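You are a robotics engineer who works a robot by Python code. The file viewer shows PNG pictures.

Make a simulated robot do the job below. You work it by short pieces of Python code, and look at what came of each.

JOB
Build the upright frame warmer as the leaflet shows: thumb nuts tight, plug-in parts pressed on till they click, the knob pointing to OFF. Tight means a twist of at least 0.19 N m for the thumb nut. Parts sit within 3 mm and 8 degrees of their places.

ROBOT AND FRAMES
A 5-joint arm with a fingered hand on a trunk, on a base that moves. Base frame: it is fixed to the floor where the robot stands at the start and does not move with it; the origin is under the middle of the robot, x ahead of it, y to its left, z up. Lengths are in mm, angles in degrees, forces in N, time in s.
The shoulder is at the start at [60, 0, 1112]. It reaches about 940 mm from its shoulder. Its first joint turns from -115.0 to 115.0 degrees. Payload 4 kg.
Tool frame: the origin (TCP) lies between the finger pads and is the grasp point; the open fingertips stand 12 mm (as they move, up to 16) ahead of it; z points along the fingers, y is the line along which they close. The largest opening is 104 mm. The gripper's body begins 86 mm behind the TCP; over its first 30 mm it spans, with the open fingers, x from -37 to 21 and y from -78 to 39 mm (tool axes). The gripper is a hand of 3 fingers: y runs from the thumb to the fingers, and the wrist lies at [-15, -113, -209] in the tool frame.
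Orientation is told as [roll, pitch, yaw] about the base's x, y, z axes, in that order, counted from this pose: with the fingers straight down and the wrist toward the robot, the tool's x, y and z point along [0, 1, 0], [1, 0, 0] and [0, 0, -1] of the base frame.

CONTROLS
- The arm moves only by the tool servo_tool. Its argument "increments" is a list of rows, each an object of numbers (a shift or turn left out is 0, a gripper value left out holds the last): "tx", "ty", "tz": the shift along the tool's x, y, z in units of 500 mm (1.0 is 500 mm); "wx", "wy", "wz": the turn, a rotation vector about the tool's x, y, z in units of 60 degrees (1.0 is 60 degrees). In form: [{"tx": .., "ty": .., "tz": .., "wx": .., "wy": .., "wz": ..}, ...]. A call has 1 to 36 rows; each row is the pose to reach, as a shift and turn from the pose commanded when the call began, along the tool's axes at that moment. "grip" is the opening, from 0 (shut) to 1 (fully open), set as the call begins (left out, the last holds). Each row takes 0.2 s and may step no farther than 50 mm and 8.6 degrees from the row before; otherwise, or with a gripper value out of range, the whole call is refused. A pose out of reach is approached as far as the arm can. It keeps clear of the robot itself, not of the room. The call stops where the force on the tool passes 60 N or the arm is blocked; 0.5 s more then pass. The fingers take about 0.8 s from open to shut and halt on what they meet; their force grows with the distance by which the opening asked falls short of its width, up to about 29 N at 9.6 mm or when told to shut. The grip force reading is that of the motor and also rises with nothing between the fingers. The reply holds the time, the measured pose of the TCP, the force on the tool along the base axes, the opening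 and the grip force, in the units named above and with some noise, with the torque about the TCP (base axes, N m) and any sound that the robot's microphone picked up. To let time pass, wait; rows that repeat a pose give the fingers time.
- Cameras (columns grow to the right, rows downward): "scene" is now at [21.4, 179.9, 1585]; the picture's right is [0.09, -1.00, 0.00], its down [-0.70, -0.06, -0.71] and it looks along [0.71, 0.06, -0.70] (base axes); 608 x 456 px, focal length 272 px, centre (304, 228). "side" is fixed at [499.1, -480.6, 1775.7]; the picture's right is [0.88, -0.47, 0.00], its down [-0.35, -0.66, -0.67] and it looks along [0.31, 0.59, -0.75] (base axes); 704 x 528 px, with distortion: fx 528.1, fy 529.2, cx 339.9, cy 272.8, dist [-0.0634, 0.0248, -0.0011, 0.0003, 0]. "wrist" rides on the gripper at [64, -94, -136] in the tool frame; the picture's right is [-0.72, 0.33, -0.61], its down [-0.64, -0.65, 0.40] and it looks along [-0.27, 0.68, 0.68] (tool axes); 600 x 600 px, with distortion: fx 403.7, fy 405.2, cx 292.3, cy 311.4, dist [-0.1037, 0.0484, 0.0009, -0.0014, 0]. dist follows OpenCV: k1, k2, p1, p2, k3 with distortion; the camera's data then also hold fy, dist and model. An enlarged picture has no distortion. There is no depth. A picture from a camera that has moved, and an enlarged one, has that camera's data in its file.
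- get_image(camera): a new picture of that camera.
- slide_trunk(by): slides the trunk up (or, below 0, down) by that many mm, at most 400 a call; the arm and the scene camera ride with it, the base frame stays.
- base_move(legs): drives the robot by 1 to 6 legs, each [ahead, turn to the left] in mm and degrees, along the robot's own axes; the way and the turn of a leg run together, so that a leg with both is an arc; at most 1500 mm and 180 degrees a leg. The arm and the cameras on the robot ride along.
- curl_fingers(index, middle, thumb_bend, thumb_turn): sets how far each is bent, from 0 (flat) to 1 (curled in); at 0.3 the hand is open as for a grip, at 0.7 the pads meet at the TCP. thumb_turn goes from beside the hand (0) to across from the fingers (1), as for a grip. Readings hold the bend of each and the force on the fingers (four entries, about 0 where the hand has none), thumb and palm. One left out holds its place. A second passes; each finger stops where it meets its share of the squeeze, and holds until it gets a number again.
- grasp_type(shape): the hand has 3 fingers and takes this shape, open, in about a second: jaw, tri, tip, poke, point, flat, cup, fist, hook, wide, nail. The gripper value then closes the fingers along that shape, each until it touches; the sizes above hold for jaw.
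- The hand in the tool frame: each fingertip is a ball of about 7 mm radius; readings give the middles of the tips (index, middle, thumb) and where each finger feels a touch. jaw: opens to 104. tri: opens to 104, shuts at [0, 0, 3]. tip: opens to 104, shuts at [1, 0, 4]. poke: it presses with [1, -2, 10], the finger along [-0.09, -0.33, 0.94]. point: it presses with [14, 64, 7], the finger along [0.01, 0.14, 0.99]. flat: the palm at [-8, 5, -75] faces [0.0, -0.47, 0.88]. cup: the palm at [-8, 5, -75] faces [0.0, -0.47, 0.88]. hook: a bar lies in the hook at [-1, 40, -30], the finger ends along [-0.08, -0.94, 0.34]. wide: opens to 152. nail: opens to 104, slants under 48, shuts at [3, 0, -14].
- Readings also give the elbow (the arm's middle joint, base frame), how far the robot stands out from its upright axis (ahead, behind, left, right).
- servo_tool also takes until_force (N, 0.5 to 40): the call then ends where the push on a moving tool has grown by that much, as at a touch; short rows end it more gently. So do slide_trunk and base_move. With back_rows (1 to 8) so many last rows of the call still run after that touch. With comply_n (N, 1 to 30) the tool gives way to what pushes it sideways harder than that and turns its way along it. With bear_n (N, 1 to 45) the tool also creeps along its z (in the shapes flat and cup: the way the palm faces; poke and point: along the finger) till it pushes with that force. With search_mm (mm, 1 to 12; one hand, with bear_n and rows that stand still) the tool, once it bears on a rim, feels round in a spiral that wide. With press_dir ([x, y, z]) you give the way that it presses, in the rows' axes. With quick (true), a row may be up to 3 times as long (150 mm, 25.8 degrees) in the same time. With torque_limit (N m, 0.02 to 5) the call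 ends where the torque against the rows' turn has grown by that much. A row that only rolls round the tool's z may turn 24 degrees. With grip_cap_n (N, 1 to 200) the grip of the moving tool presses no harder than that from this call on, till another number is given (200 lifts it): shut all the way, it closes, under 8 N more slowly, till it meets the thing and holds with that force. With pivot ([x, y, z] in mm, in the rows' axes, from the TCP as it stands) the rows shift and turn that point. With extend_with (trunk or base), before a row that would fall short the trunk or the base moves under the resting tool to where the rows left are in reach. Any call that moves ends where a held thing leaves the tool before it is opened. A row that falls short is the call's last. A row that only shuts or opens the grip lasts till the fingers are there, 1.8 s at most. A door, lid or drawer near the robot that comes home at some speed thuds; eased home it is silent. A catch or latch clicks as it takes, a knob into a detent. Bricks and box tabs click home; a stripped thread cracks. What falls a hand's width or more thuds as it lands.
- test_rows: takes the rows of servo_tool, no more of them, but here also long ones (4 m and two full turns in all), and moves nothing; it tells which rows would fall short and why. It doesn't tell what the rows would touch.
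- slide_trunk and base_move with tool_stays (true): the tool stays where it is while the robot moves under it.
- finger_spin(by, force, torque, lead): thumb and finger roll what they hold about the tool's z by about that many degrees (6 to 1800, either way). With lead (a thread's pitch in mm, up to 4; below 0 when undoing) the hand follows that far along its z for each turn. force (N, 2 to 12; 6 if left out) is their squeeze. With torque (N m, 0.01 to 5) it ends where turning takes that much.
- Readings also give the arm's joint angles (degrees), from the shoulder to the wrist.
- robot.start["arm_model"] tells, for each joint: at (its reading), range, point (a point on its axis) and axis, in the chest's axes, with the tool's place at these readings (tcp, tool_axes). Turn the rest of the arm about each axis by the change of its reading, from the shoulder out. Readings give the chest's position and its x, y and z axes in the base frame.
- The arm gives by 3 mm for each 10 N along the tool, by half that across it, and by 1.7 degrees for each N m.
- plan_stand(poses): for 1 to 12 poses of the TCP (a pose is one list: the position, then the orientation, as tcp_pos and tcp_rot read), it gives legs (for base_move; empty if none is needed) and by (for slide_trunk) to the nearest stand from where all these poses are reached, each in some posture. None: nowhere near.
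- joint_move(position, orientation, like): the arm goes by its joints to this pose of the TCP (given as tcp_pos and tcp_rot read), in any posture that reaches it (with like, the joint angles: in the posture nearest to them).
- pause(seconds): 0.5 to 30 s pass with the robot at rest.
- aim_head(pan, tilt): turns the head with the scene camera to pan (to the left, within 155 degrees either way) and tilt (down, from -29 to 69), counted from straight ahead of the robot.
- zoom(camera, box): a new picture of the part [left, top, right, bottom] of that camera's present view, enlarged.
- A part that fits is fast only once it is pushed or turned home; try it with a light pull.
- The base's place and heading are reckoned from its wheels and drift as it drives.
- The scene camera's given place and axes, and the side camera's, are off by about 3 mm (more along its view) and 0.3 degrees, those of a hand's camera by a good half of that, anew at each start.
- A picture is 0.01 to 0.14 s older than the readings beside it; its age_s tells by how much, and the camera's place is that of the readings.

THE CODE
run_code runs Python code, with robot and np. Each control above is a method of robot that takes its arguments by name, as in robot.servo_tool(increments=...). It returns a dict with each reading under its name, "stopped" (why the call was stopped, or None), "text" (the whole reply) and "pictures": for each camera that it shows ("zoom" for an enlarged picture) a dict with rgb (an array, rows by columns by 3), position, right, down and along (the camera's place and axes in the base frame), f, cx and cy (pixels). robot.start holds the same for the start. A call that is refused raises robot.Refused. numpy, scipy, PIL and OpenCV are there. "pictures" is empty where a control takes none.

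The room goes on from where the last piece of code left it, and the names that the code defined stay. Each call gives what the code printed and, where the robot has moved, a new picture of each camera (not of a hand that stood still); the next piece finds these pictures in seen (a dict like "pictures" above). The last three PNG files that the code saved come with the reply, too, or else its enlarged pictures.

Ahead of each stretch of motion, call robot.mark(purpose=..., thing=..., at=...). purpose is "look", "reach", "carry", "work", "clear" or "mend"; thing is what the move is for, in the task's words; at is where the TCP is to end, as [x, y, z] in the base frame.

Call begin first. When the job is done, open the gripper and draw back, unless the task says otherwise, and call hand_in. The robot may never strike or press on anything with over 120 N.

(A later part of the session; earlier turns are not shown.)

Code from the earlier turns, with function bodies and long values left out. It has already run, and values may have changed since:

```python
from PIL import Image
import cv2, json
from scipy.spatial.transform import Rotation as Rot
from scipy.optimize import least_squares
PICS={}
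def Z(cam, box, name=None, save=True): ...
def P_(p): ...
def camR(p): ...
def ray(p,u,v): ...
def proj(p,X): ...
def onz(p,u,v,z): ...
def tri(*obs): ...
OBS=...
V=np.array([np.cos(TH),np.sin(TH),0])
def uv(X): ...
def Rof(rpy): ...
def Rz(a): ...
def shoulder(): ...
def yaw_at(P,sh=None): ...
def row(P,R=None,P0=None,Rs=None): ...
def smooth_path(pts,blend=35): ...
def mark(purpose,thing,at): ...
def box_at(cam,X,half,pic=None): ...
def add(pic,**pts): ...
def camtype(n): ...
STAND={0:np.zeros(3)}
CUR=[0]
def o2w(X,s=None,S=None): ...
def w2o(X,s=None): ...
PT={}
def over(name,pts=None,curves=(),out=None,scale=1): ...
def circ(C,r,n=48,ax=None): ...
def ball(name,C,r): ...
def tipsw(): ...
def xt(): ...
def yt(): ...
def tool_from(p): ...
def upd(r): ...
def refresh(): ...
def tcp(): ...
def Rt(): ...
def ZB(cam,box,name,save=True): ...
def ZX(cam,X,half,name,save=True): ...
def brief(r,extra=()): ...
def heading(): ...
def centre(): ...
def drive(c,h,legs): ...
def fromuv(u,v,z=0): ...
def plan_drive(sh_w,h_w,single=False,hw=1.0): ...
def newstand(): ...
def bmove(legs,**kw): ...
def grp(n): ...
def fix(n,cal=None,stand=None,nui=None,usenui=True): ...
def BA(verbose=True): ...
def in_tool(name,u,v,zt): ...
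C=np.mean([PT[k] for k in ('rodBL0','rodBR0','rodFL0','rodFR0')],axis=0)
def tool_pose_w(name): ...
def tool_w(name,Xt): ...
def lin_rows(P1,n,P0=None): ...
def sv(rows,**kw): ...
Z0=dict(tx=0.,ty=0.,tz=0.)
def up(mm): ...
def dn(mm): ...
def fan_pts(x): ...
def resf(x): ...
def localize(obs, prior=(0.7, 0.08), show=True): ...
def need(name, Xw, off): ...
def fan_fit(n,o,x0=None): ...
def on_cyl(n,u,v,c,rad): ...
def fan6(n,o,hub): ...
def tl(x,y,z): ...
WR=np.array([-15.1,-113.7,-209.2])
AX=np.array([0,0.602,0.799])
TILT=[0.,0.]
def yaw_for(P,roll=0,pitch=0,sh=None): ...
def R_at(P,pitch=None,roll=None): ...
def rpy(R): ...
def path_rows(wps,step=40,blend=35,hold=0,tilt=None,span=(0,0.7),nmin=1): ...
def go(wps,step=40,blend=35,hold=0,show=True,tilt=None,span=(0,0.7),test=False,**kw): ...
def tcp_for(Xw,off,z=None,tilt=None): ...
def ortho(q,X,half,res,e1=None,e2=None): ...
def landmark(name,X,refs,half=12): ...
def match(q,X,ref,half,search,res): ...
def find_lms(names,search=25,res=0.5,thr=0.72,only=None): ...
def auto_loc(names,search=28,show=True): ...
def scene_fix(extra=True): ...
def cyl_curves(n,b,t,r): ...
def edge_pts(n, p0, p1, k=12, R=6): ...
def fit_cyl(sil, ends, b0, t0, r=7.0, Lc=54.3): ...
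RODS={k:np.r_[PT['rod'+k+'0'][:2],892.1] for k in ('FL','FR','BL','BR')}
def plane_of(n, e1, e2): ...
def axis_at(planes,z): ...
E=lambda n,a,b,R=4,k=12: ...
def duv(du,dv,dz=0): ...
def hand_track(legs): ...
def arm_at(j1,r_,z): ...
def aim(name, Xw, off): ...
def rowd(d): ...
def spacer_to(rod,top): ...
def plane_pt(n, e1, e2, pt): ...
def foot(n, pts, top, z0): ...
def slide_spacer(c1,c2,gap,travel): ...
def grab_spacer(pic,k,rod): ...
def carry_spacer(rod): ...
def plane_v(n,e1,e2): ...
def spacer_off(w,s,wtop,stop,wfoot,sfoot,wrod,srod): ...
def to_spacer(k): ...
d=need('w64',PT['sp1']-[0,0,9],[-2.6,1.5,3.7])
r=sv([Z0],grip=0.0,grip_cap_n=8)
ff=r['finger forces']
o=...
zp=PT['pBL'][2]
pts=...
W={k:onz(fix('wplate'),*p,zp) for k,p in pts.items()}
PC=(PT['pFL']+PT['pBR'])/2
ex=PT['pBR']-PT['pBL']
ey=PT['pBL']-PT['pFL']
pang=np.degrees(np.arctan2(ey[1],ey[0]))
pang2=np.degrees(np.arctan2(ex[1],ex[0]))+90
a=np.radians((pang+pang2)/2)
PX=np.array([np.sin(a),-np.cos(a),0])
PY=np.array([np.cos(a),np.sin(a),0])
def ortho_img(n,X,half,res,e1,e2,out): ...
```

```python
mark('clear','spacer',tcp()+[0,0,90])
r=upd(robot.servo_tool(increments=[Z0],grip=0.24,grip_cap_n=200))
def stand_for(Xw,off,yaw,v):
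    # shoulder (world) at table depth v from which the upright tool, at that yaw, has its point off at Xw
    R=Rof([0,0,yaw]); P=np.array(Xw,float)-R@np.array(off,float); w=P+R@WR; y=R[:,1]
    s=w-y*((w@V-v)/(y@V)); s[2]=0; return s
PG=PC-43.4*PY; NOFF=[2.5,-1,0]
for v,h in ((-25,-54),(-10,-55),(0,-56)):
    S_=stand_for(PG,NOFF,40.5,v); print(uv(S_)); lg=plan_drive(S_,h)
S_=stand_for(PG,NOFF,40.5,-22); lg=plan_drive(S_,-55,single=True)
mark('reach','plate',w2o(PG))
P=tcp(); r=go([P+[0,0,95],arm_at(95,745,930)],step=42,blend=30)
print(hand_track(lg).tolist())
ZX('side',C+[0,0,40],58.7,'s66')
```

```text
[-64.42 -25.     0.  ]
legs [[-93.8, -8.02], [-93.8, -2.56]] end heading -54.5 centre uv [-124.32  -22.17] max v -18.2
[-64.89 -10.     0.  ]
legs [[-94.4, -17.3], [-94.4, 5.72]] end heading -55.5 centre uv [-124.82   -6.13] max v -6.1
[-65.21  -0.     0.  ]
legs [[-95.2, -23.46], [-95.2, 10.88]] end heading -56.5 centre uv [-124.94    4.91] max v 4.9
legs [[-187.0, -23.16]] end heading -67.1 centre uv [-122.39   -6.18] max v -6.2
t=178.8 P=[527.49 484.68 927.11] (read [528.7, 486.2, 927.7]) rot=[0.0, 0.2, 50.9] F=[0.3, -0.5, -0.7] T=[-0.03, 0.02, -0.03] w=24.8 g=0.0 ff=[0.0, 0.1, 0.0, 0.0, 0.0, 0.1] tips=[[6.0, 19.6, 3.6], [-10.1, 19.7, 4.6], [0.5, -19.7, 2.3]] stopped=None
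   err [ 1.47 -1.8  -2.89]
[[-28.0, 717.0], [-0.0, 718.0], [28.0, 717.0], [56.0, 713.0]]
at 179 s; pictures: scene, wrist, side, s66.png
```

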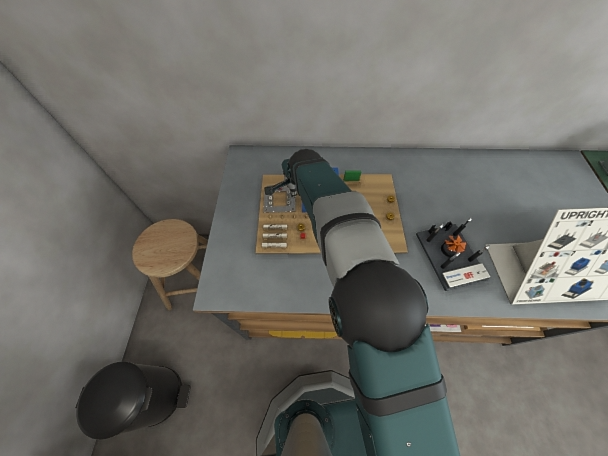

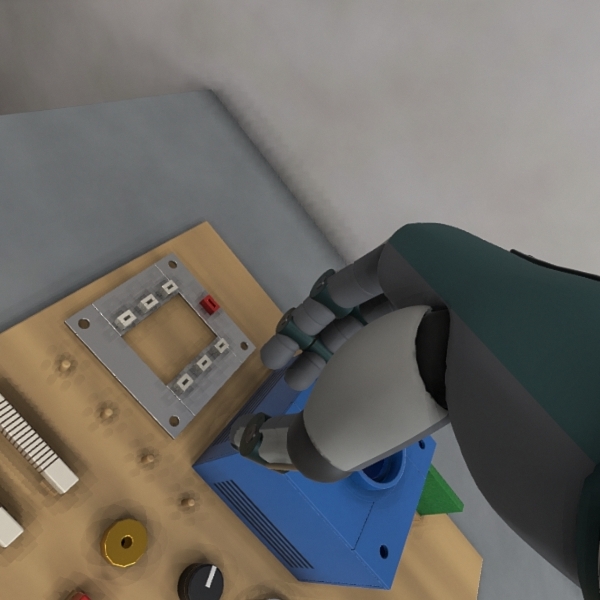

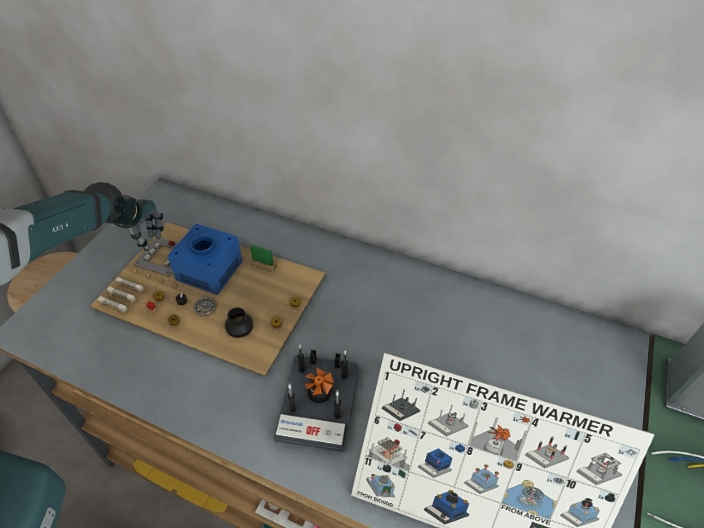

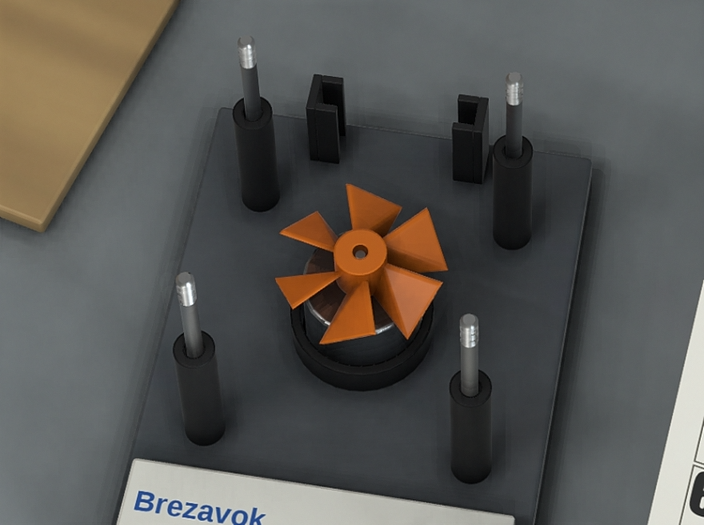

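```python
PG=PC-43.4*PY-2.5*PX
def scale_legs(lg,k=1.03): return [[round(a*k,1),b] for a,b in lg]
lg=scale_legs(plan_drive(stand_for(PG,NOFF,40.5,-12),-54))
r=upd(robot.grasp_type(shape='nail'))
r=bmove(lg)
for k in ('sp1','sp2','sp3','sp4'): OBS.pop(k,None)
def tiny(): Image.new('RGB',(8,8)).save('t.png')
scene_fix()
def yaw_w(Xw,off=(0,0,0)): return yaw_for(tcp_for(Xw,off),*TILT)+STAND[CUR[0]][2]
print('yaw at plate',yaw_w(PG,NOFF))
ZB('wrist',[60,330,330,600],'w67')
for k in ('pFR','pFL','pBL','pBR'): print(k,proj(fix('w67'),PT[k]))
```

```text
legs [[-95.6, -15.68], [-95.6, 5.11]] end heading -54.5 centre uv [-127.27   -9.19] max v -9.2
t=182.7 P=[508.08 537.84 926.92] (read [507.9, 537.8, 926.5]) rot=[0.1, 0.1, 40.1] F=[0.0, 0.5, -0.1] T=[0.0, 0.0, 0.0] w=90.4 g=0.1 ff=[0.1, 0.0, 0.1, 0.0, 0.1, 0.0] tips=[[-0.8, 58.0, 2.3], [-9.0, -3.6, -46.8], [1.6, -60.2, 1.4]] stopped=None joint angles=[-94.9, 55.8, 0.0, 62.4, 0.0, 24.9, 0.0] robot x, y, heading=[-85.4, 94.6, -54.6]
   shoulder uv [ -66.67  -13.54 1111.69] heading -54.64281327346571
stand [-6.25 12.85  0.9 ] n 14 res {'hFR': 0.4, 'pBL': 0.3, 'pL2': 0.3, 'nut3': 0.2, 'nut4': 0.3, 'bBR': 1.0, 'bBL': 0.2, 'fholder': 1.1, 'bFR': 0.3, 'Brez': 0.7, 'OFF': 1.2}
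   shoulder uv [ -70.14  -12.75 1111.69] heading -53.75
yaw at plate 40.28276136998496
pFR [365.83 341.03]
pFL [136.77 181.73]
pBL [292.19 -17.59]
pBR [469.07 126.76]
at 187 s; pictures: scene, wrist, side, w67.png
```

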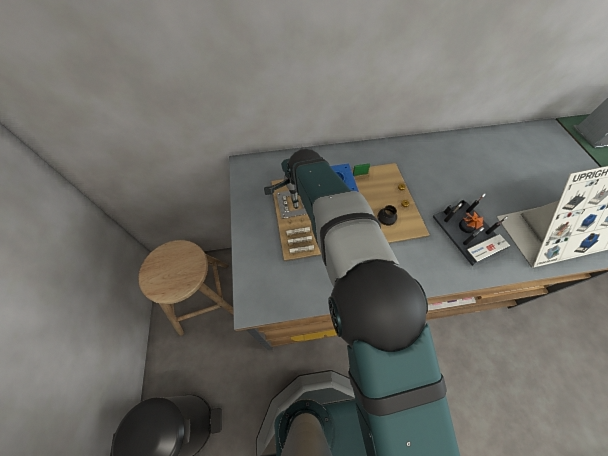

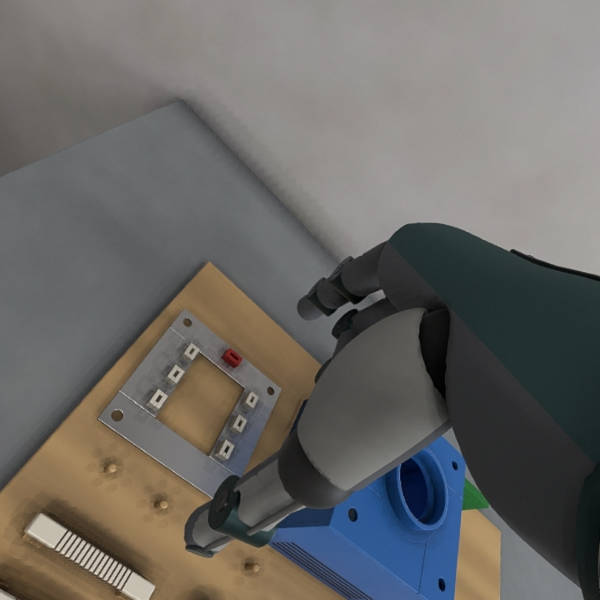

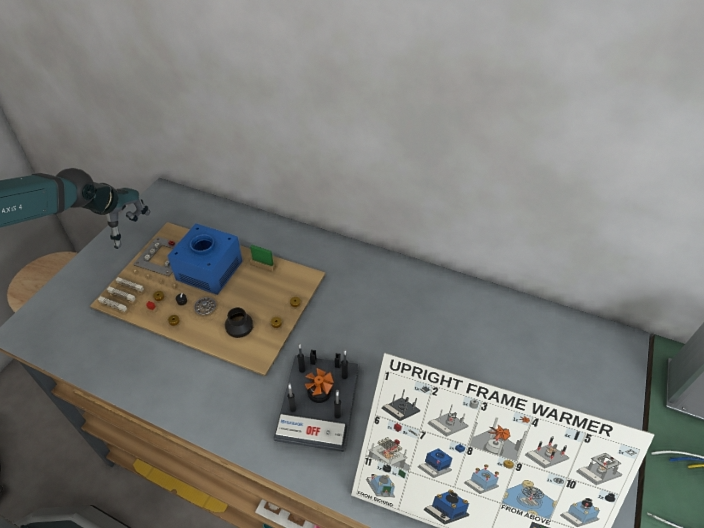

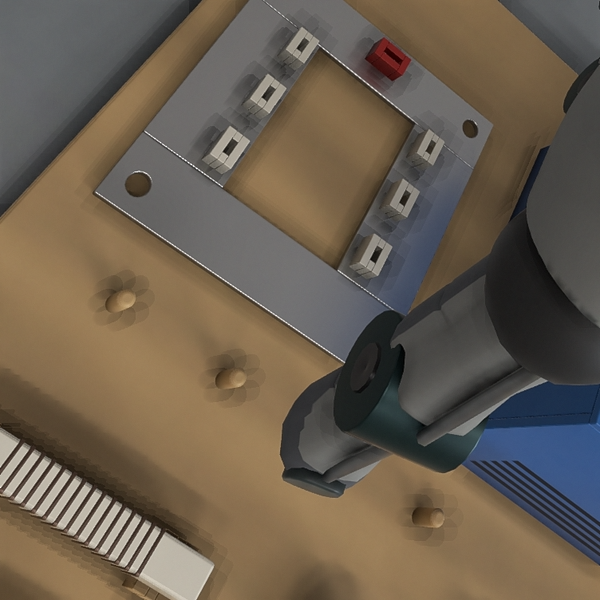

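```python
localize([('w67','pFL',138,184),('w67','pBR',470,129)],prior=(1.5,0.1))
G=aim('w67',np.r_[PG[:2],786+11],[2.5,-0.5,-5.5])
r=go([G+[0,0,60],G],step=28,grip=0.28,hold=3,blend=20)
ZB('wrist',[130,250,390,510],'w68')
for k in ('pFR','pFL','pBL','pBR'): print(k,proj(fix('w68'),PT[k]))
```

```text
pose error [-0.17  0.69  0.06  0.01  0.    0.01] px [-0.07  0.1  -0.03 -0.39]
t=190.4 P=[519.21 528.66 791.65] (read [519.4, 529.1, 791.0]) rot=[-0.2, -0.1, 39.5] F=[-0.6, -0.4, 0.9] T=[0.04, 0.02, 0.01] w=29.3 g=0.1 ff=[0.1, 0.1, 0.0, 0.0, 0.0, 0.0] tips=[[1.8, 22.5, -13.5], [-9.0, -3.6, -46.8], [2.3, -23.0, -15.0]] stopped=None
   >> mean force: [-0.18, -0.29, -0.17]
   err [ 0.26 -1.23  0.22]
pFR [479.32 454.29]
pFL [127.62 176.96]
pBL [315.52 -74.25]
pBR [560.03 158.93]
at 190 s; pictures: scene, wrist, side, w68.png
```

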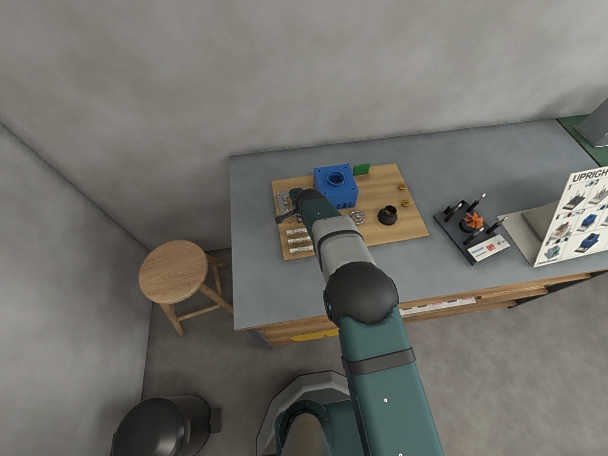

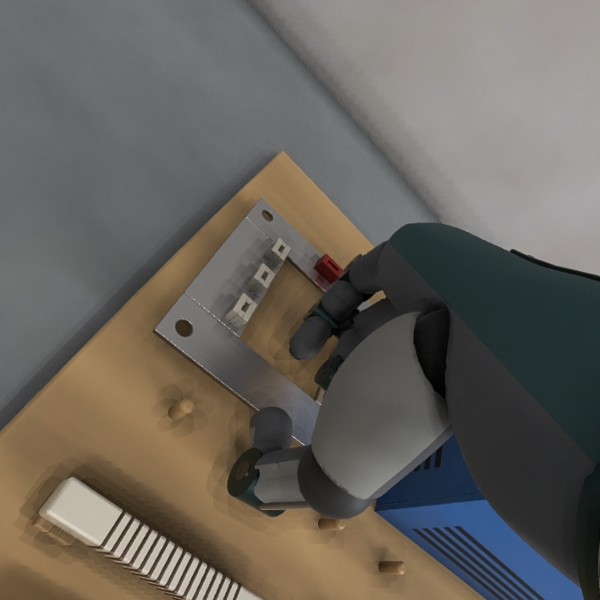

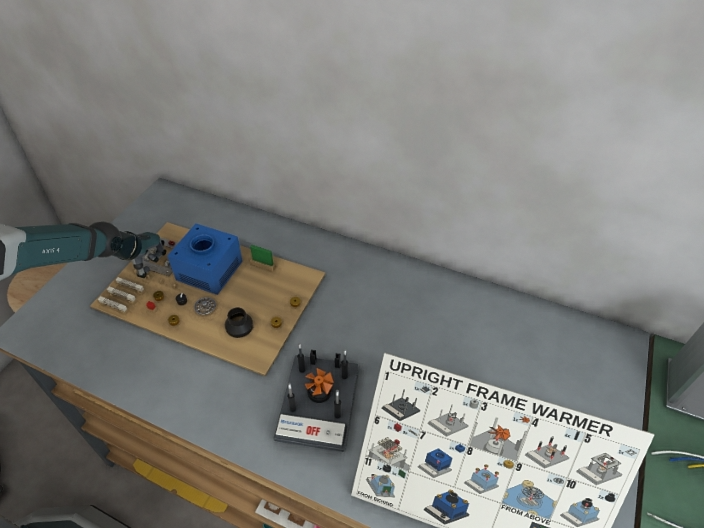

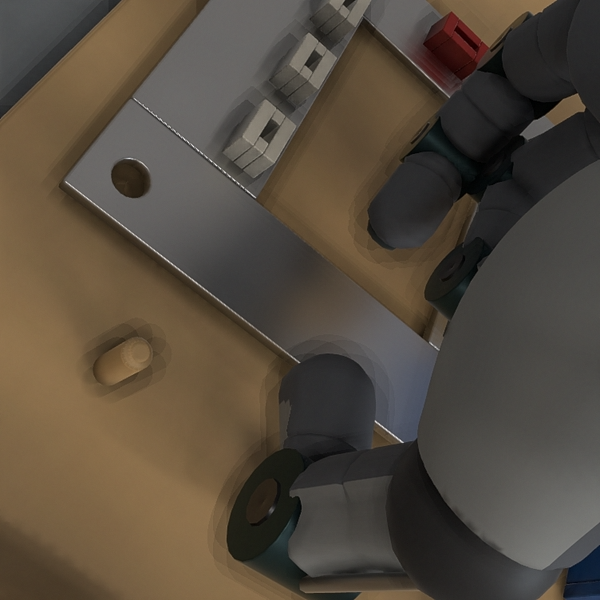

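```python
localize([('w68','pFL',131,178),('w68','pL3',270,128),('w68','pL2',313,62),('w68','pfuse',464,37)],prior=(1.5,0.1))
d=need('w68',np.r_[PG[:2],786],[2.3,-0.3,-5.5]); print(Rt().T@d)
r=sv([rowd(np.r_[d[:2],z]) for z in (d[2]+7,d[2]+4,d[2]+2,d[2],d[2]-1.5,d[2]-3,d[2]-4.5)],until_force=2.5)
r=sv([Z0]*6,grip=0.0,grip_cap_n=6,bear_n=3)
ZB('wrist',[130,180,400,450],'w69')
```

```text
pose error [-0.45  0.26 -0.4   0.    0.02 -0.03] px [ 0.32 -1.1  -0.19  2.04 -0.93 -2.87  0.72  2.13]
[ 1.57  0.94 10.71]
t=192.2 P=[520.46 532.64 781.58] (read [519.5, 531.8, 782.0]) rot=[-0.1, -0.2, 39.5] F=[0.4, -0.9, 2.5] T=[0.08, -0.05, 0.03] w=28.1 g=0.2 ff=[2.4, 0.0, 0.1, 0.0, 0.1, 0.0] tips=[[1.8, 21.3, -14.5], [-9.0, -3.6, -46.8], [2.3, -23.0, -15.0]] stopped=stopped in row 7: the force on the tool changed by as much as was asked; the commanded pose now lies on the row's line, as far along as the tool got
   >> touch: [[6.3, 15.8, -7.8], -, -]
   >> stopped in row 7: the force on the tool changed by as much as was asked; the commanded pose now lies on the row's line, as far along as the tool got
t=193.9 P=[518.87 531.2  781.8 ] (read [518.5, 532.5, 781.6]) rot=[-0.1, -0.1, 39.6] F=[-1.0, -1.5, 3.1] T=[0.0, 0.0, 0.04] w=17.5 g=6.0 ff=[8.1, 0.0, 0.0, 0.0, 9.7, 0.1] tips=[[2.6, 15.4, -14.0], [-9.1, -4.1, -55.0], [2.6, -17.6, -14.5]] stopped=None
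   >> mean force: [-0.06, -0.48, 3.07]
   >> touch: [[-0.4, 9.9, -7.8], -, [-0.4, -13.1, -7.9]]
at 194 s; pictures: scene, wrist, side, w69.png
```

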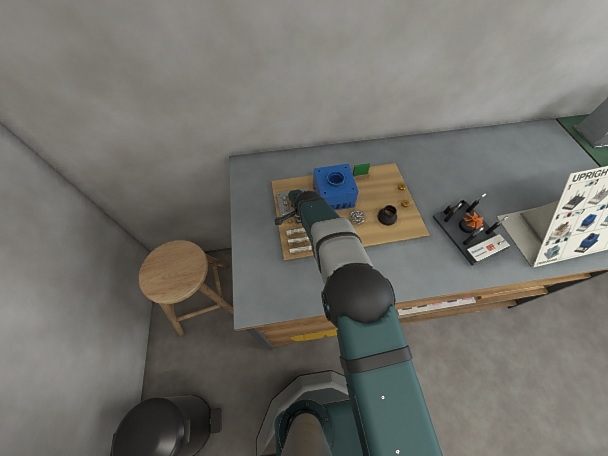

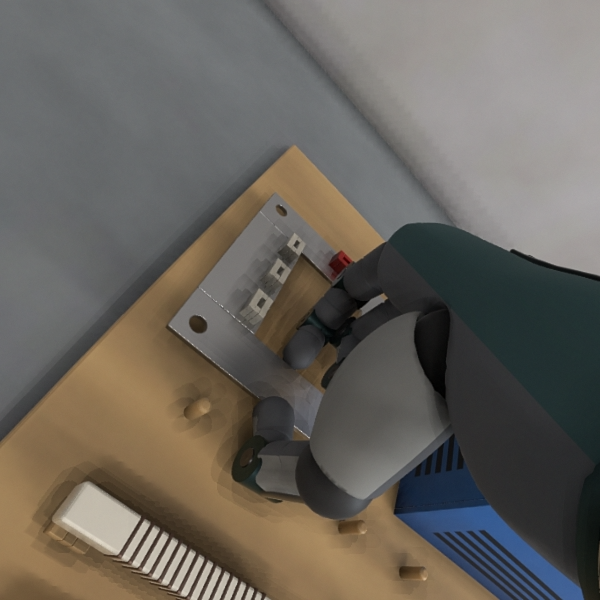

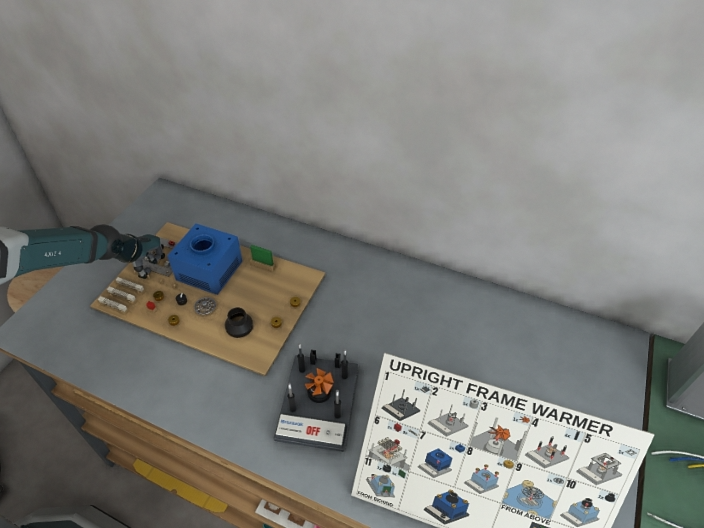

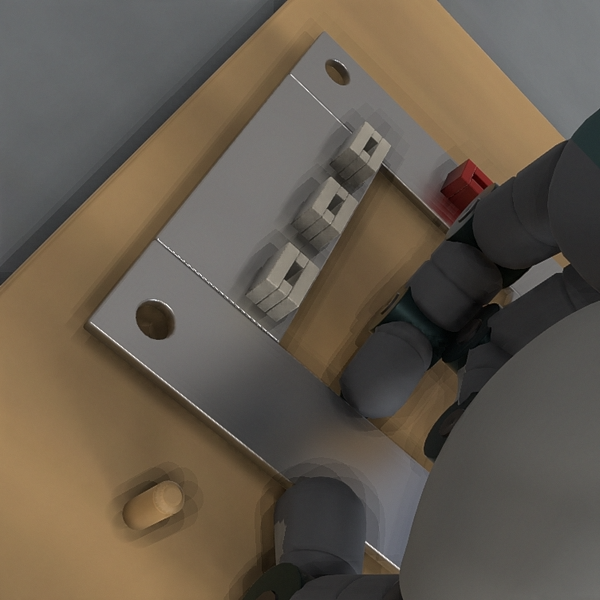

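```python
PLM=dict(hBL=(-46,46,0),hBR=(46,46,0),hFL=(-46,-46,0),hFR=(46,-46,0),cBL=(-55,55,0),cBR=(55,55,0),cFL=(-55,-55,0),cFR=(55,-55,0),wFL=(-24,-32,0),wFR=(24,-32,0),wBL=(-24,32,0),wBR=(24,32,0),
  L1=(-30.9,23,7.7),L2=(-30.9,0,7.7),L3=(-30.9,-23,7.7),R1=(30.9,23,7.7),R2=(30.9,0,7.7),R3=(30.9,-23,7.7),F=(0,43.8,7.7))
def part_R(x): return Rz(x[5]-90)@Rot.from_rotvec(np.radians([x[3],x[4],0])).as_matrix()   # part axes: x right, y back, z up; x[5] = bearing of its y axis
def fit_part(M,obs,x0,prior=None,show=True):
    def res(x):
        R=part_R(x); r=np.concatenate([proj(fix(n),x[:3]+R@np.array(M[k] if isinstance(k,str) else k,float))-[u,v] for n,k,u,v in obs])
        return r if prior is None else np.r_[r,(x-x0)/np.array(prior)]
    s=least_squares(res,np.array(x0,float),loss='soft_l1',f_scale=2)
    if show: print('part uv',uv(s.x[:3]),'tilt(back up, right down)',s.x[3:5],'bearing',round(s.x[5],2),'px',s.fun[:2*len(obs)].round(1))
    return s.x
x=fit_part(PLM,[('w69','hFL',155,319),('w69','hBL',337,72),('w69','cFL',88,321),('w69','cBL',324,31),('w69','L3',294,270),('w69','L2',337,200),('w69','L1',371,145),('w69','wFL',279,341)],[*PC,0,0,40.5])
mark('carry','plate',w2o(C)+[0,0,50])
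r=sv([up(3),up(7),up(13),up(19),up(19),up(19),up(19)],grip=0.0,grip_cap_n=10)
ZB('wrist',[130,180,400,450],'w70'); ZX('side',PC,58.7,'s70')
```

```text
part uv [-106.45  777.7   790.55] tilt(back up, right down) [ 0.12 -2.82] bearing 40.01 px [ 1.  -0.7  0.8 -0.1 -1.2 -0.2 -0.3 -0.3 -0.4  1.  -1.5  2.3 -0.2 -0.6  2.8 -0.5]
t=195.6 P=[519.75 531.39 799.32] (read [518.4, 531.0, 799.7]) rot=[-0.1, 0.2, 39.3] F=[-0.3, 0.4, -1.9] T=[-0.01, 0.04, 0.02] w=15.8 g=9.8 ff=[10.0, 0.0, 0.1, 0.0, 9.8, 0.0] tips=[[2.1, 16.3, -12.0], [-9.2, -2.2, -58.6], [2.6, -17.6, -14.5]] stopped=None
   >> mean force: [0.05, -0.03, -1.44]
   >> touch: [[-2.2, 11.3, -8.0], -, [-0.6, -12.2, -7.0]]
at 196 s; pictures: scene, wrist, side, w70.png, s70.png
```

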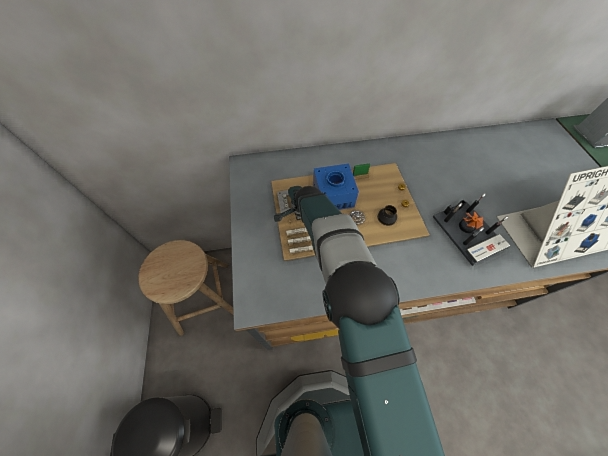

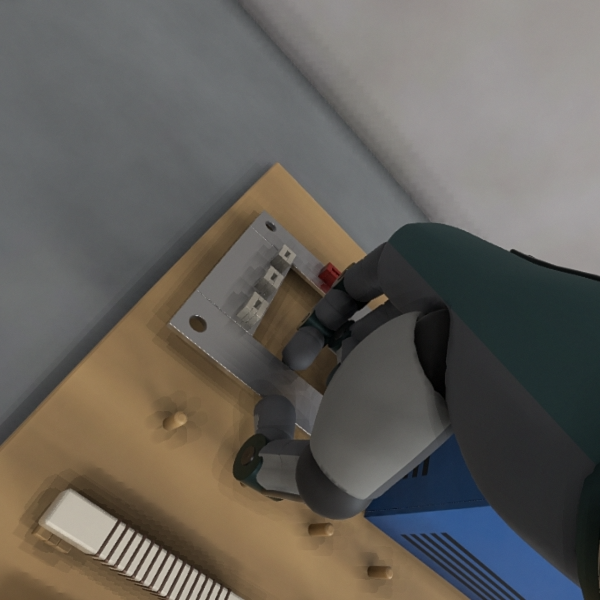

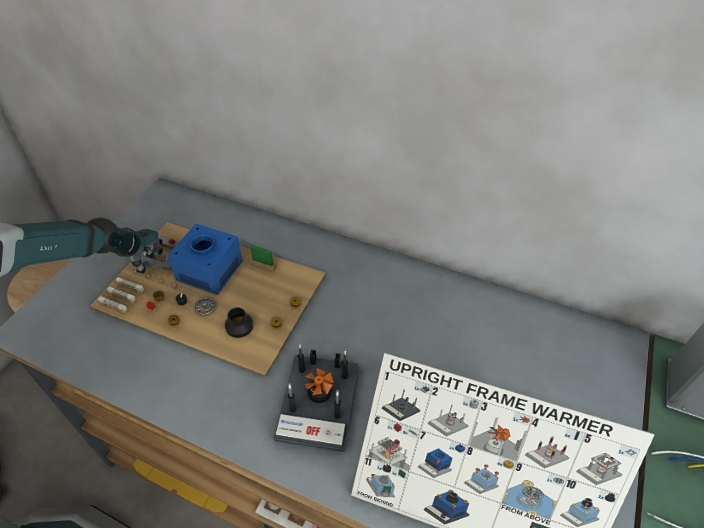

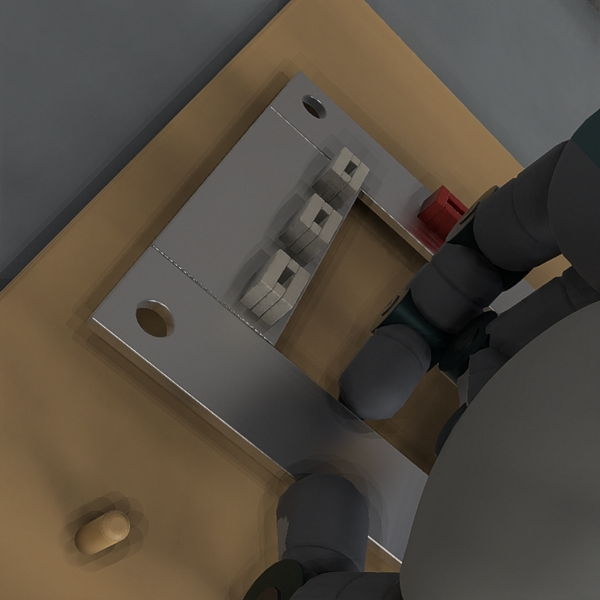

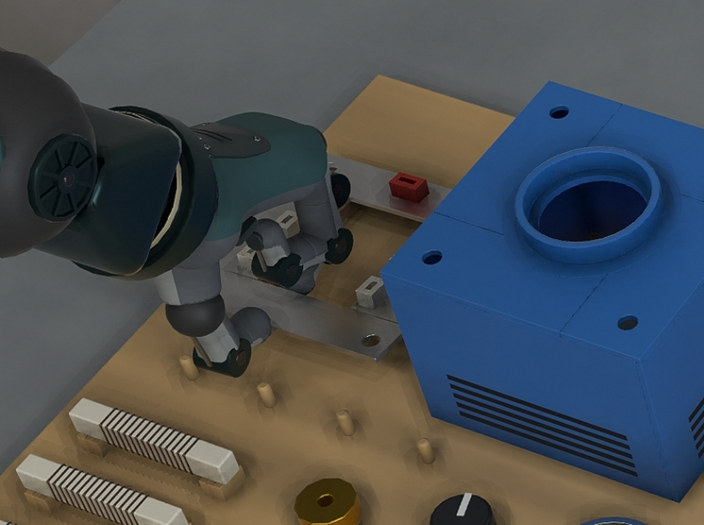

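```python
x=fit_part(PLM,[('w70','hFL',155,318),('w70','hBL',314,106),('w70','cFL',90,317),('w70','cBL',300,72),('w70','L3',287,273),('w70','L2',322,214),('w70','L1',350,164),('w70','F',456,203),('s70','hFR',371,340),('s70','F',408,180),('s70','R3',372,286)],[*PC,0,0,40.5])
for k in ('cFL','cFR','cBL','cBR'): print(k,(x[:3]+part_R(x)@np.array(PLM[k],float))[2])
```

```text
part uv [-105.45  776.56  802.07] tilt(back up, right down) [-7.88 -1.62] bearing 38.89 px [-0.1 -0.7 -1.  -2.7 -1.7 -2.  -2.  -6.6  0.3  4.1  0.   3.   0.7  3.3  1.9  7.5  1.  -2.1  0.8 -0.4  0.9 -2.8]
cFL 808.0512727993771
cFR 811.1581168899621
cBL 792.97692161263
cBR 796.083765703215
at 196 s; pictures: none, as the robot has not moved
```

```python
r=upd(robot.pause(seconds=2)); brief(r)
ZB('wrist',[130,180,400,450],'w71')
def shift_between(a,b,pts,h=18,s=25):
    A=cv2.cvtColor(PICS[a]['rgb'],cv2.COLOR_RGB2GRAY).astype(np.float32); B=cv2.cvtColor(PICS[b]['rgb'],cv2.COLOR_RGB2GRAY).astype(np.float32); out=[]
    for u,v in pts:
        u=int(round(u)); v=int(round(v)); u0=max(u-h-s,0); v0=max(v-h-s,0)
        m=cv2.matchTemplate(B[v0:v+h+s+1,u0:u+h+s+1],A[v-h:v+h+1,u-h:u+h+1],cv2.TM_CCOEFF_NORMED); _,sc,_,(i,j)=cv2.minMaxLoc(m)
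        di=dj=0
        if 0<i<m.shape[1]-1 and 0<j<m.shape[0]-1:
            di=0.5*(m[j,i-1]-m[j,i+1])/(m[j,i-1]-2*m[j,i]+m[j,i+1]); dj=0.5*(m[j-1,i]-m[j+1,i])/(m[j-1,i]-2*m[j,i]+m[j+1,i])
        out.append((u0+i+di+h-u,v0+j+dj+h-v,sc))
    return np.array(out)
print(shift_between('w70','w71',[(155,318),(314,106),(287,273),(445,205),(103,531),(370,410)]))
```

```text
t=197.6 P=[519.75 531.39 799.22] (read [518.4, 531.0, 799.5]) rot=[-0.1, 0.2, 39.3] F=[0.4, 0.5, -2.6] T=[-0.04, 0.06, 0.02] w=15.9 g=9.8 ff=[10.0, 0.0, 0.0, 0.0, 10.0, 0.0] tips=[[2.6, 15.9, -10.7], [-9.2, -2.2, -58.6], [3.1, -17.8, -15.2]] stopped=None
   >> mean force: [-0.1, 0.12, -1.69]
   >> touch: [[-1.1, 11.0, -6.7], -, [-1.4, -11.6, -7.4]]
[[-1.21  0.12  0.98]
 [ 0.8  -3.78  0.98]
 [-0.42 -1.02  0.97]
 [ 1.58 -3.24  0.97]
 [ 0.15  0.03  1.  ]
 [-0.68 -1.12  0.98]]
at 198 s; pictures: scene, wrist, side, w71.png
```

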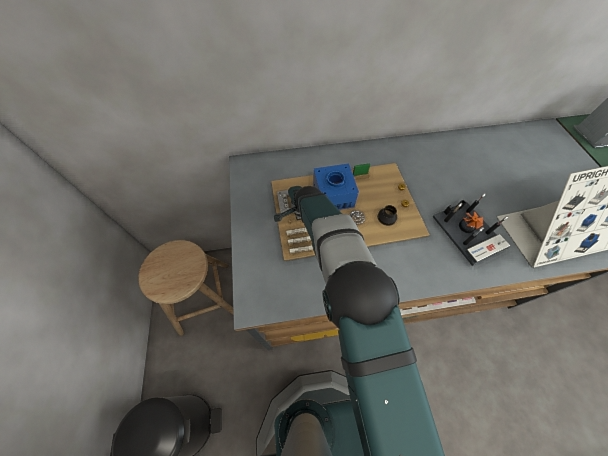

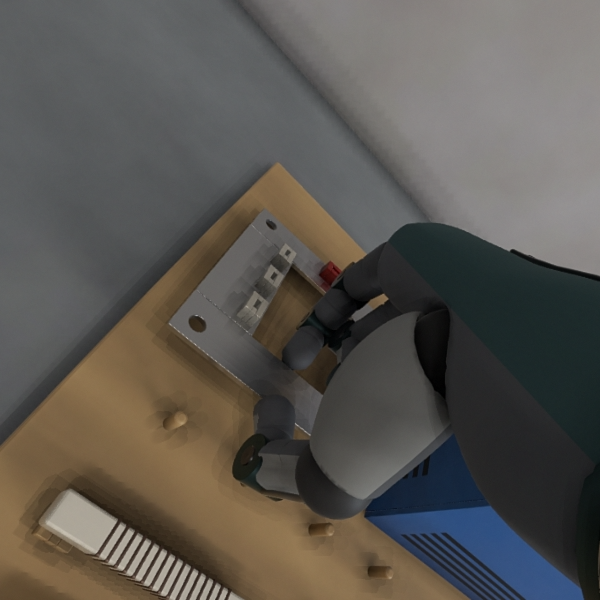

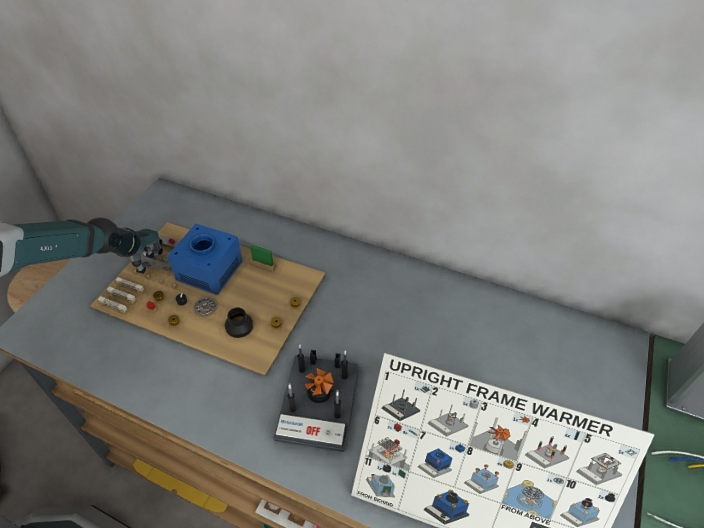

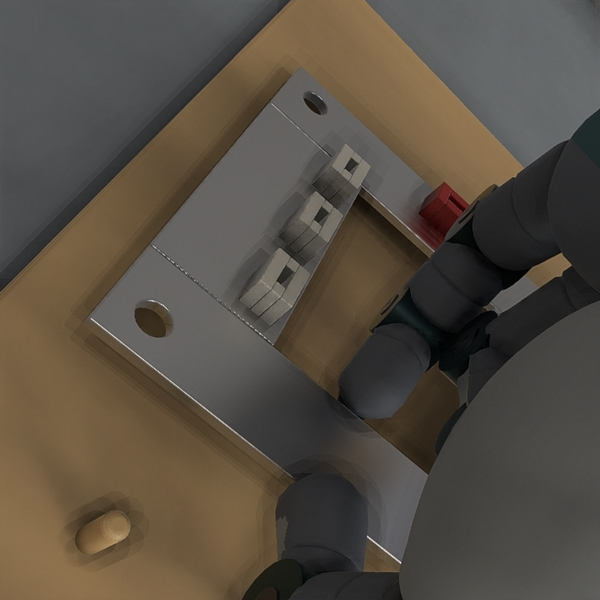

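```python
ob=[('w71','hFL',153.8,318.1),('w71','hBL',314.8,102.2),('w71','cFL',89,317),('w71','cBL',301,68),('w71','L3',286.6,272),('w71','L2',322,212),('w71','L1',350.5,161),('w71','F',457.6,199.8),('w71','wFL',275,347),('w71','wBL',359,191)]
x=fit_part(PLM,ob,x)
def in_hand(n,x):
    P,R=tool_pose_w(n); return (x[:3]-P)@R, R.T@part_R(x)
pt,pR=in_hand('w71',x); print(pt,pR)
BANG=np.degrees(np.arctan2(*(PT['rodBL0']+PT['rodBR0']-PT['rodFL0']-PT['rodFR0'])[1::-1])); print('base bearing',BANG)
BY=np.array([np.cos(np.radians(BANG)),np.sin(np.radians(BANG)),0]); BX=np.array([BY[1],-BY[0],0])
def tool_for(Xw,Rw,pt,pR):
    R=Rw@pR.T; return np.array(Xw)-R@pt, R
Pw,Rw=tool_for(np.r_[C[:2],900],Rz(BANG-90),pt,pR); print(uv(Pw),rpy(Rw))
def stand_pose(Pw,Rw,v):
    w=Pw+Rw@WR; a=Rw@AX; a[2]=0; s=w-a*((w@V-v)/(a@V)); s[2]=0; return s
for v in (-12,0,10):
    S_=stand_pose(Pw,Rw,v); print(uv(S_)); plan_drive(S_,-44); plan_drive(S_,-44,single=True)
```

```text
part uv [-105.18  780.09  800.98] tilt(back up, right down) [-6.55 -4.44] bearing 39.18 px [ 1.  -0.9 -1.   0.2 -0.1  0.  -2.5 -2.3 -1.4  1.9 -1.4  2.  -0.3  3.   3.3  2.6  0.8 -4.9  4.  -7.8]
[-2.   43.87 -1.78] [[-1.   -0.02  0.07]
 [-0.02  0.99  0.12]
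 [-0.07  0.11 -0.99]]
base bearing 52.42876299317634
[440.11 531.84 893.33] [ 4.11 -6.61 53.35]
[651.3 -12.    0. ]
legs [[361.7, -1.48], [361.7, 11.24]] end heading -44.9 centre uv [591.76 -19.61] max v -10.0
legs [[721.8, 4.3]] end heading -50.4 centre uv [591.29 -13.91] max v -10.0
[647.08   0.     0.  ]
legs [[359.5, 0.42], [359.5, 9.34]] end heading -44.9 centre uv [587.62  -7.64] max v -7.6
legs [[717.9, 5.94]] end heading -48.7 centre uv [587.22  -3.62] max v -3.6
[643.56  10.     0.  ]
legs [[357.7, 2.03], [357.7, 7.73]] end heading -44.9 centre uv [584.02   2.39] max v 2.4
legs [[714.7, 7.32]] end heading -47.3 centre uv [583.73   4.95] max v 5.0
at 198 s; pictures: none, as the robot has not moved
```

```python
P=tcp()
r=go([P+[0,0,122],arm_at(95,600,921)],step=30,blend=25,tilt=[0,-7],span=(0.05,0.4),hold=1)
ZB('wrist',[130,180,400,450],'w72'); ZX('side',o2w(tcp()+40*yt()),58.7,'s72'); ZX('scene',o2w(tcp()+40*yt()),50.7,'c72')
```

```text
t=198.5 P=[518.12 532.14 825.06] (read [519.9, 533.0, 825.4]) rot=[0.1, -1.3, 39.4] F=[-1.4, -0.1, 0.6] T=[0.0, 0.04, -0.01] w=0.3 g=0.0 ff=[0.0, 0.0, 0.0, 0.0, 0.0, 0.0] tips=[[4.7, 6.4, -13.4], [-7.3, -4.0, -47.1], [2.6, -9.5, -14.9]] stopped=stopped in row 3: the held thing left the tool; the commanded pose is now the measured one
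   >> stopped in row 3: the held thing left the tool; the commanded pose is now the measured one
   err [120.83  87.97 -95.94]
at 198 s; pictures: scene, wrist, side, w72.png, s72.png, c72.png
```

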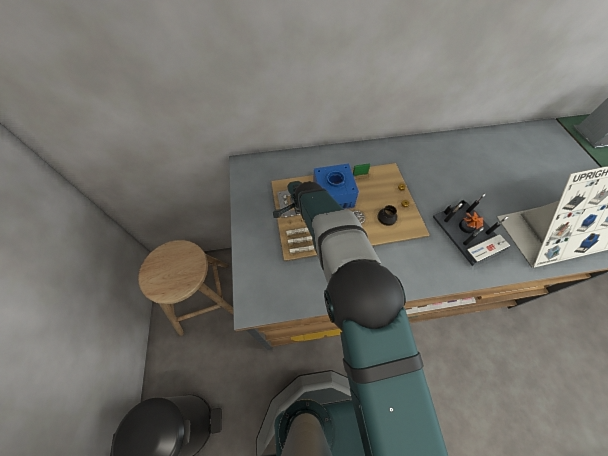

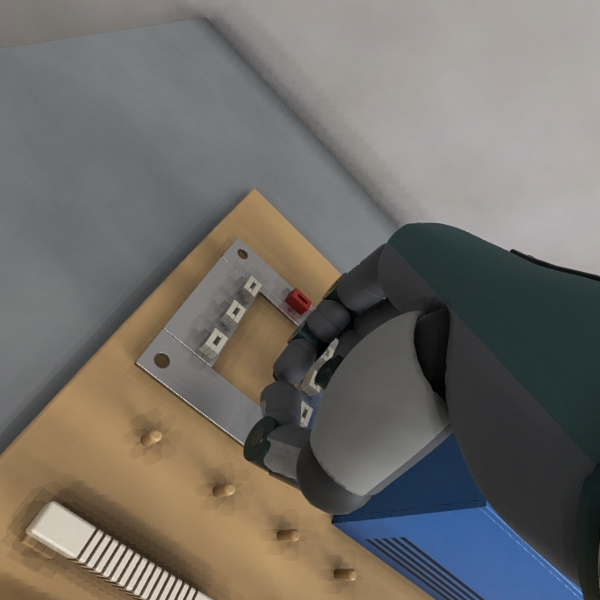

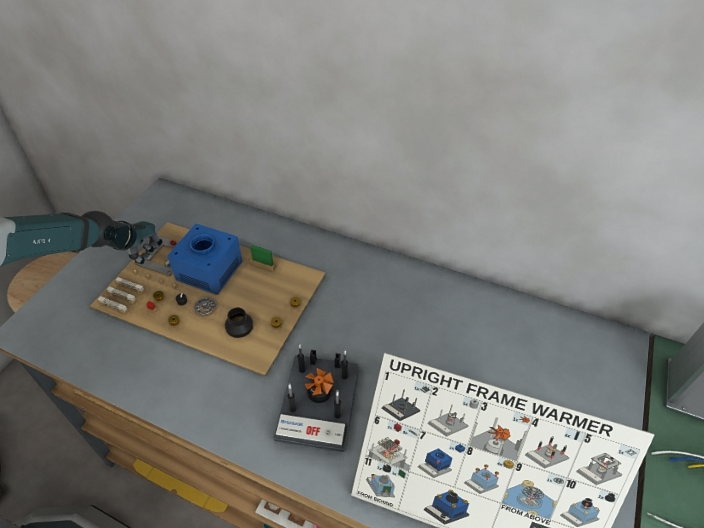

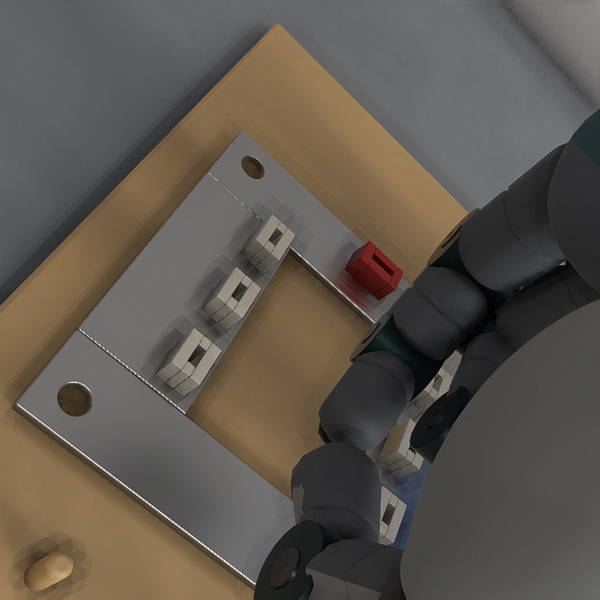

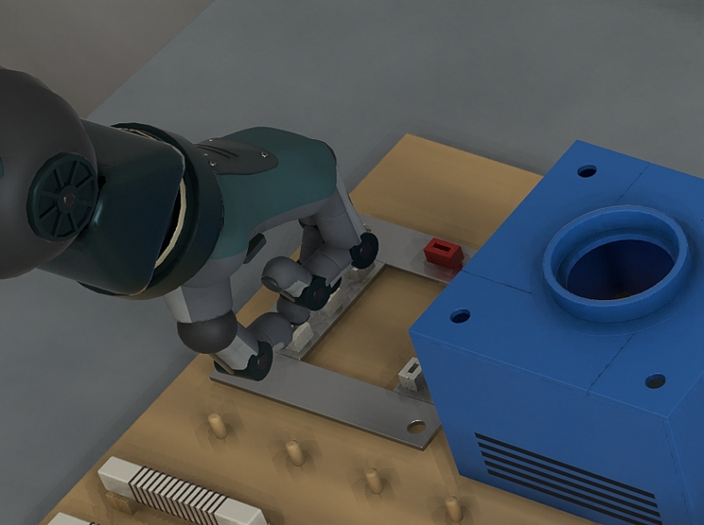

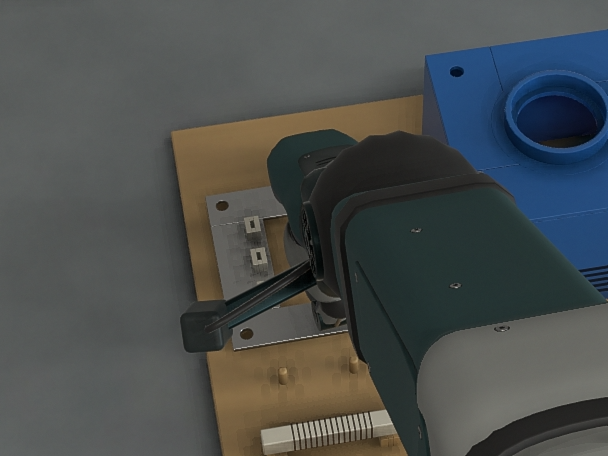

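```python
TILT[:]=[0,0]
x=fit_part(PLM,[('w72','hFL',74,399),('w72','hBL',253,167),('w72','cFL',15,402),('w72','cBL',241,130),('w72','F',382,264),('w72','L3',198,353),('s72','hFR',416,427),('s72','F',443,249),('c72','hBL',222,205),('c72','hFL',246,334)],[*PC,0,0,40.5],prior=[50,50,0.3,0.1,0.1,20])
PLX=x.copy(); PC=np.r_[x[:2],787.75]
mark('mend','plate',w2o(PC)+[0,0,10])
r=upd(robot.grasp_type(shape='jaw')); brief(r,['bend'])
G=aim('w68',np.r_[PC[:2],826],[0,0,0])
r=go([G],step=20,grip=0.88,hold=3,grip_cap_n=200); print(r['bend'])
ZX('side',o2w(tcp()+[0,0,15]),58.7,'s73'); ZB('wrist',[140,390,350,600],'w73'); ZB('wrist',[250,220,400,370],'w74')
```

```text
part uv [-105.    779.67  788.37] tilt(back up, right down) [-0.02  0.01] bearing 39.19 px [ 0.2 -1.2 -0.6  0.1 -0.8  0.2  1.1 -0.7 -1.   1.8 -2.3  2.3  2.3 -1.2  2.1 -2.1  0.4  0.2  0.1 -0.6]
t=199.4 P=[518.85 532.46 824.55] (read [518.1, 533.0, 824.9]) rot=[0.1, -1.3, 39.4] F=[0.3, 0.8, 0.6] T=[-0.01, -0.06, 0.0] w=95.6 g=0.1 ff=[0.1, 0.0, 0.0, 0.0, 0.0, 0.0] tips=[[5.0, 56.4, 4.1], [-11.0, 56.0, 4.4], [-1.0, -55.6, 3.1]] stopped=None bend=[0.32, 0.33, 0.34, 0.98]
t=201.0 P=[553.07 556.17 827.74] (read [554.9, 557.7, 826.6]) rot=[0.0, 0.1, 39.1] F=[-0.3, -0.1, -0.7] T=[-0.01, 0.0, -0.01] w=92.6 g=0.1 ff=[0.1, 0.0, 0.0, 0.1, 0.0, 0.0] tips=[[4.7, 52.7, 4.0], [-10.7, 53.1, 4.1], [0.2, -54.5, 3.0]] stopped=None
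   >> mean force: [0.0, 0.17, -0.1]
   err [-2.08 -0.95  1.31]
[0.35, 0.35, 0.33, 0.98]
at 201 s; pictures: scene, wrist, side, s73.png, w73.png, w74.png
```

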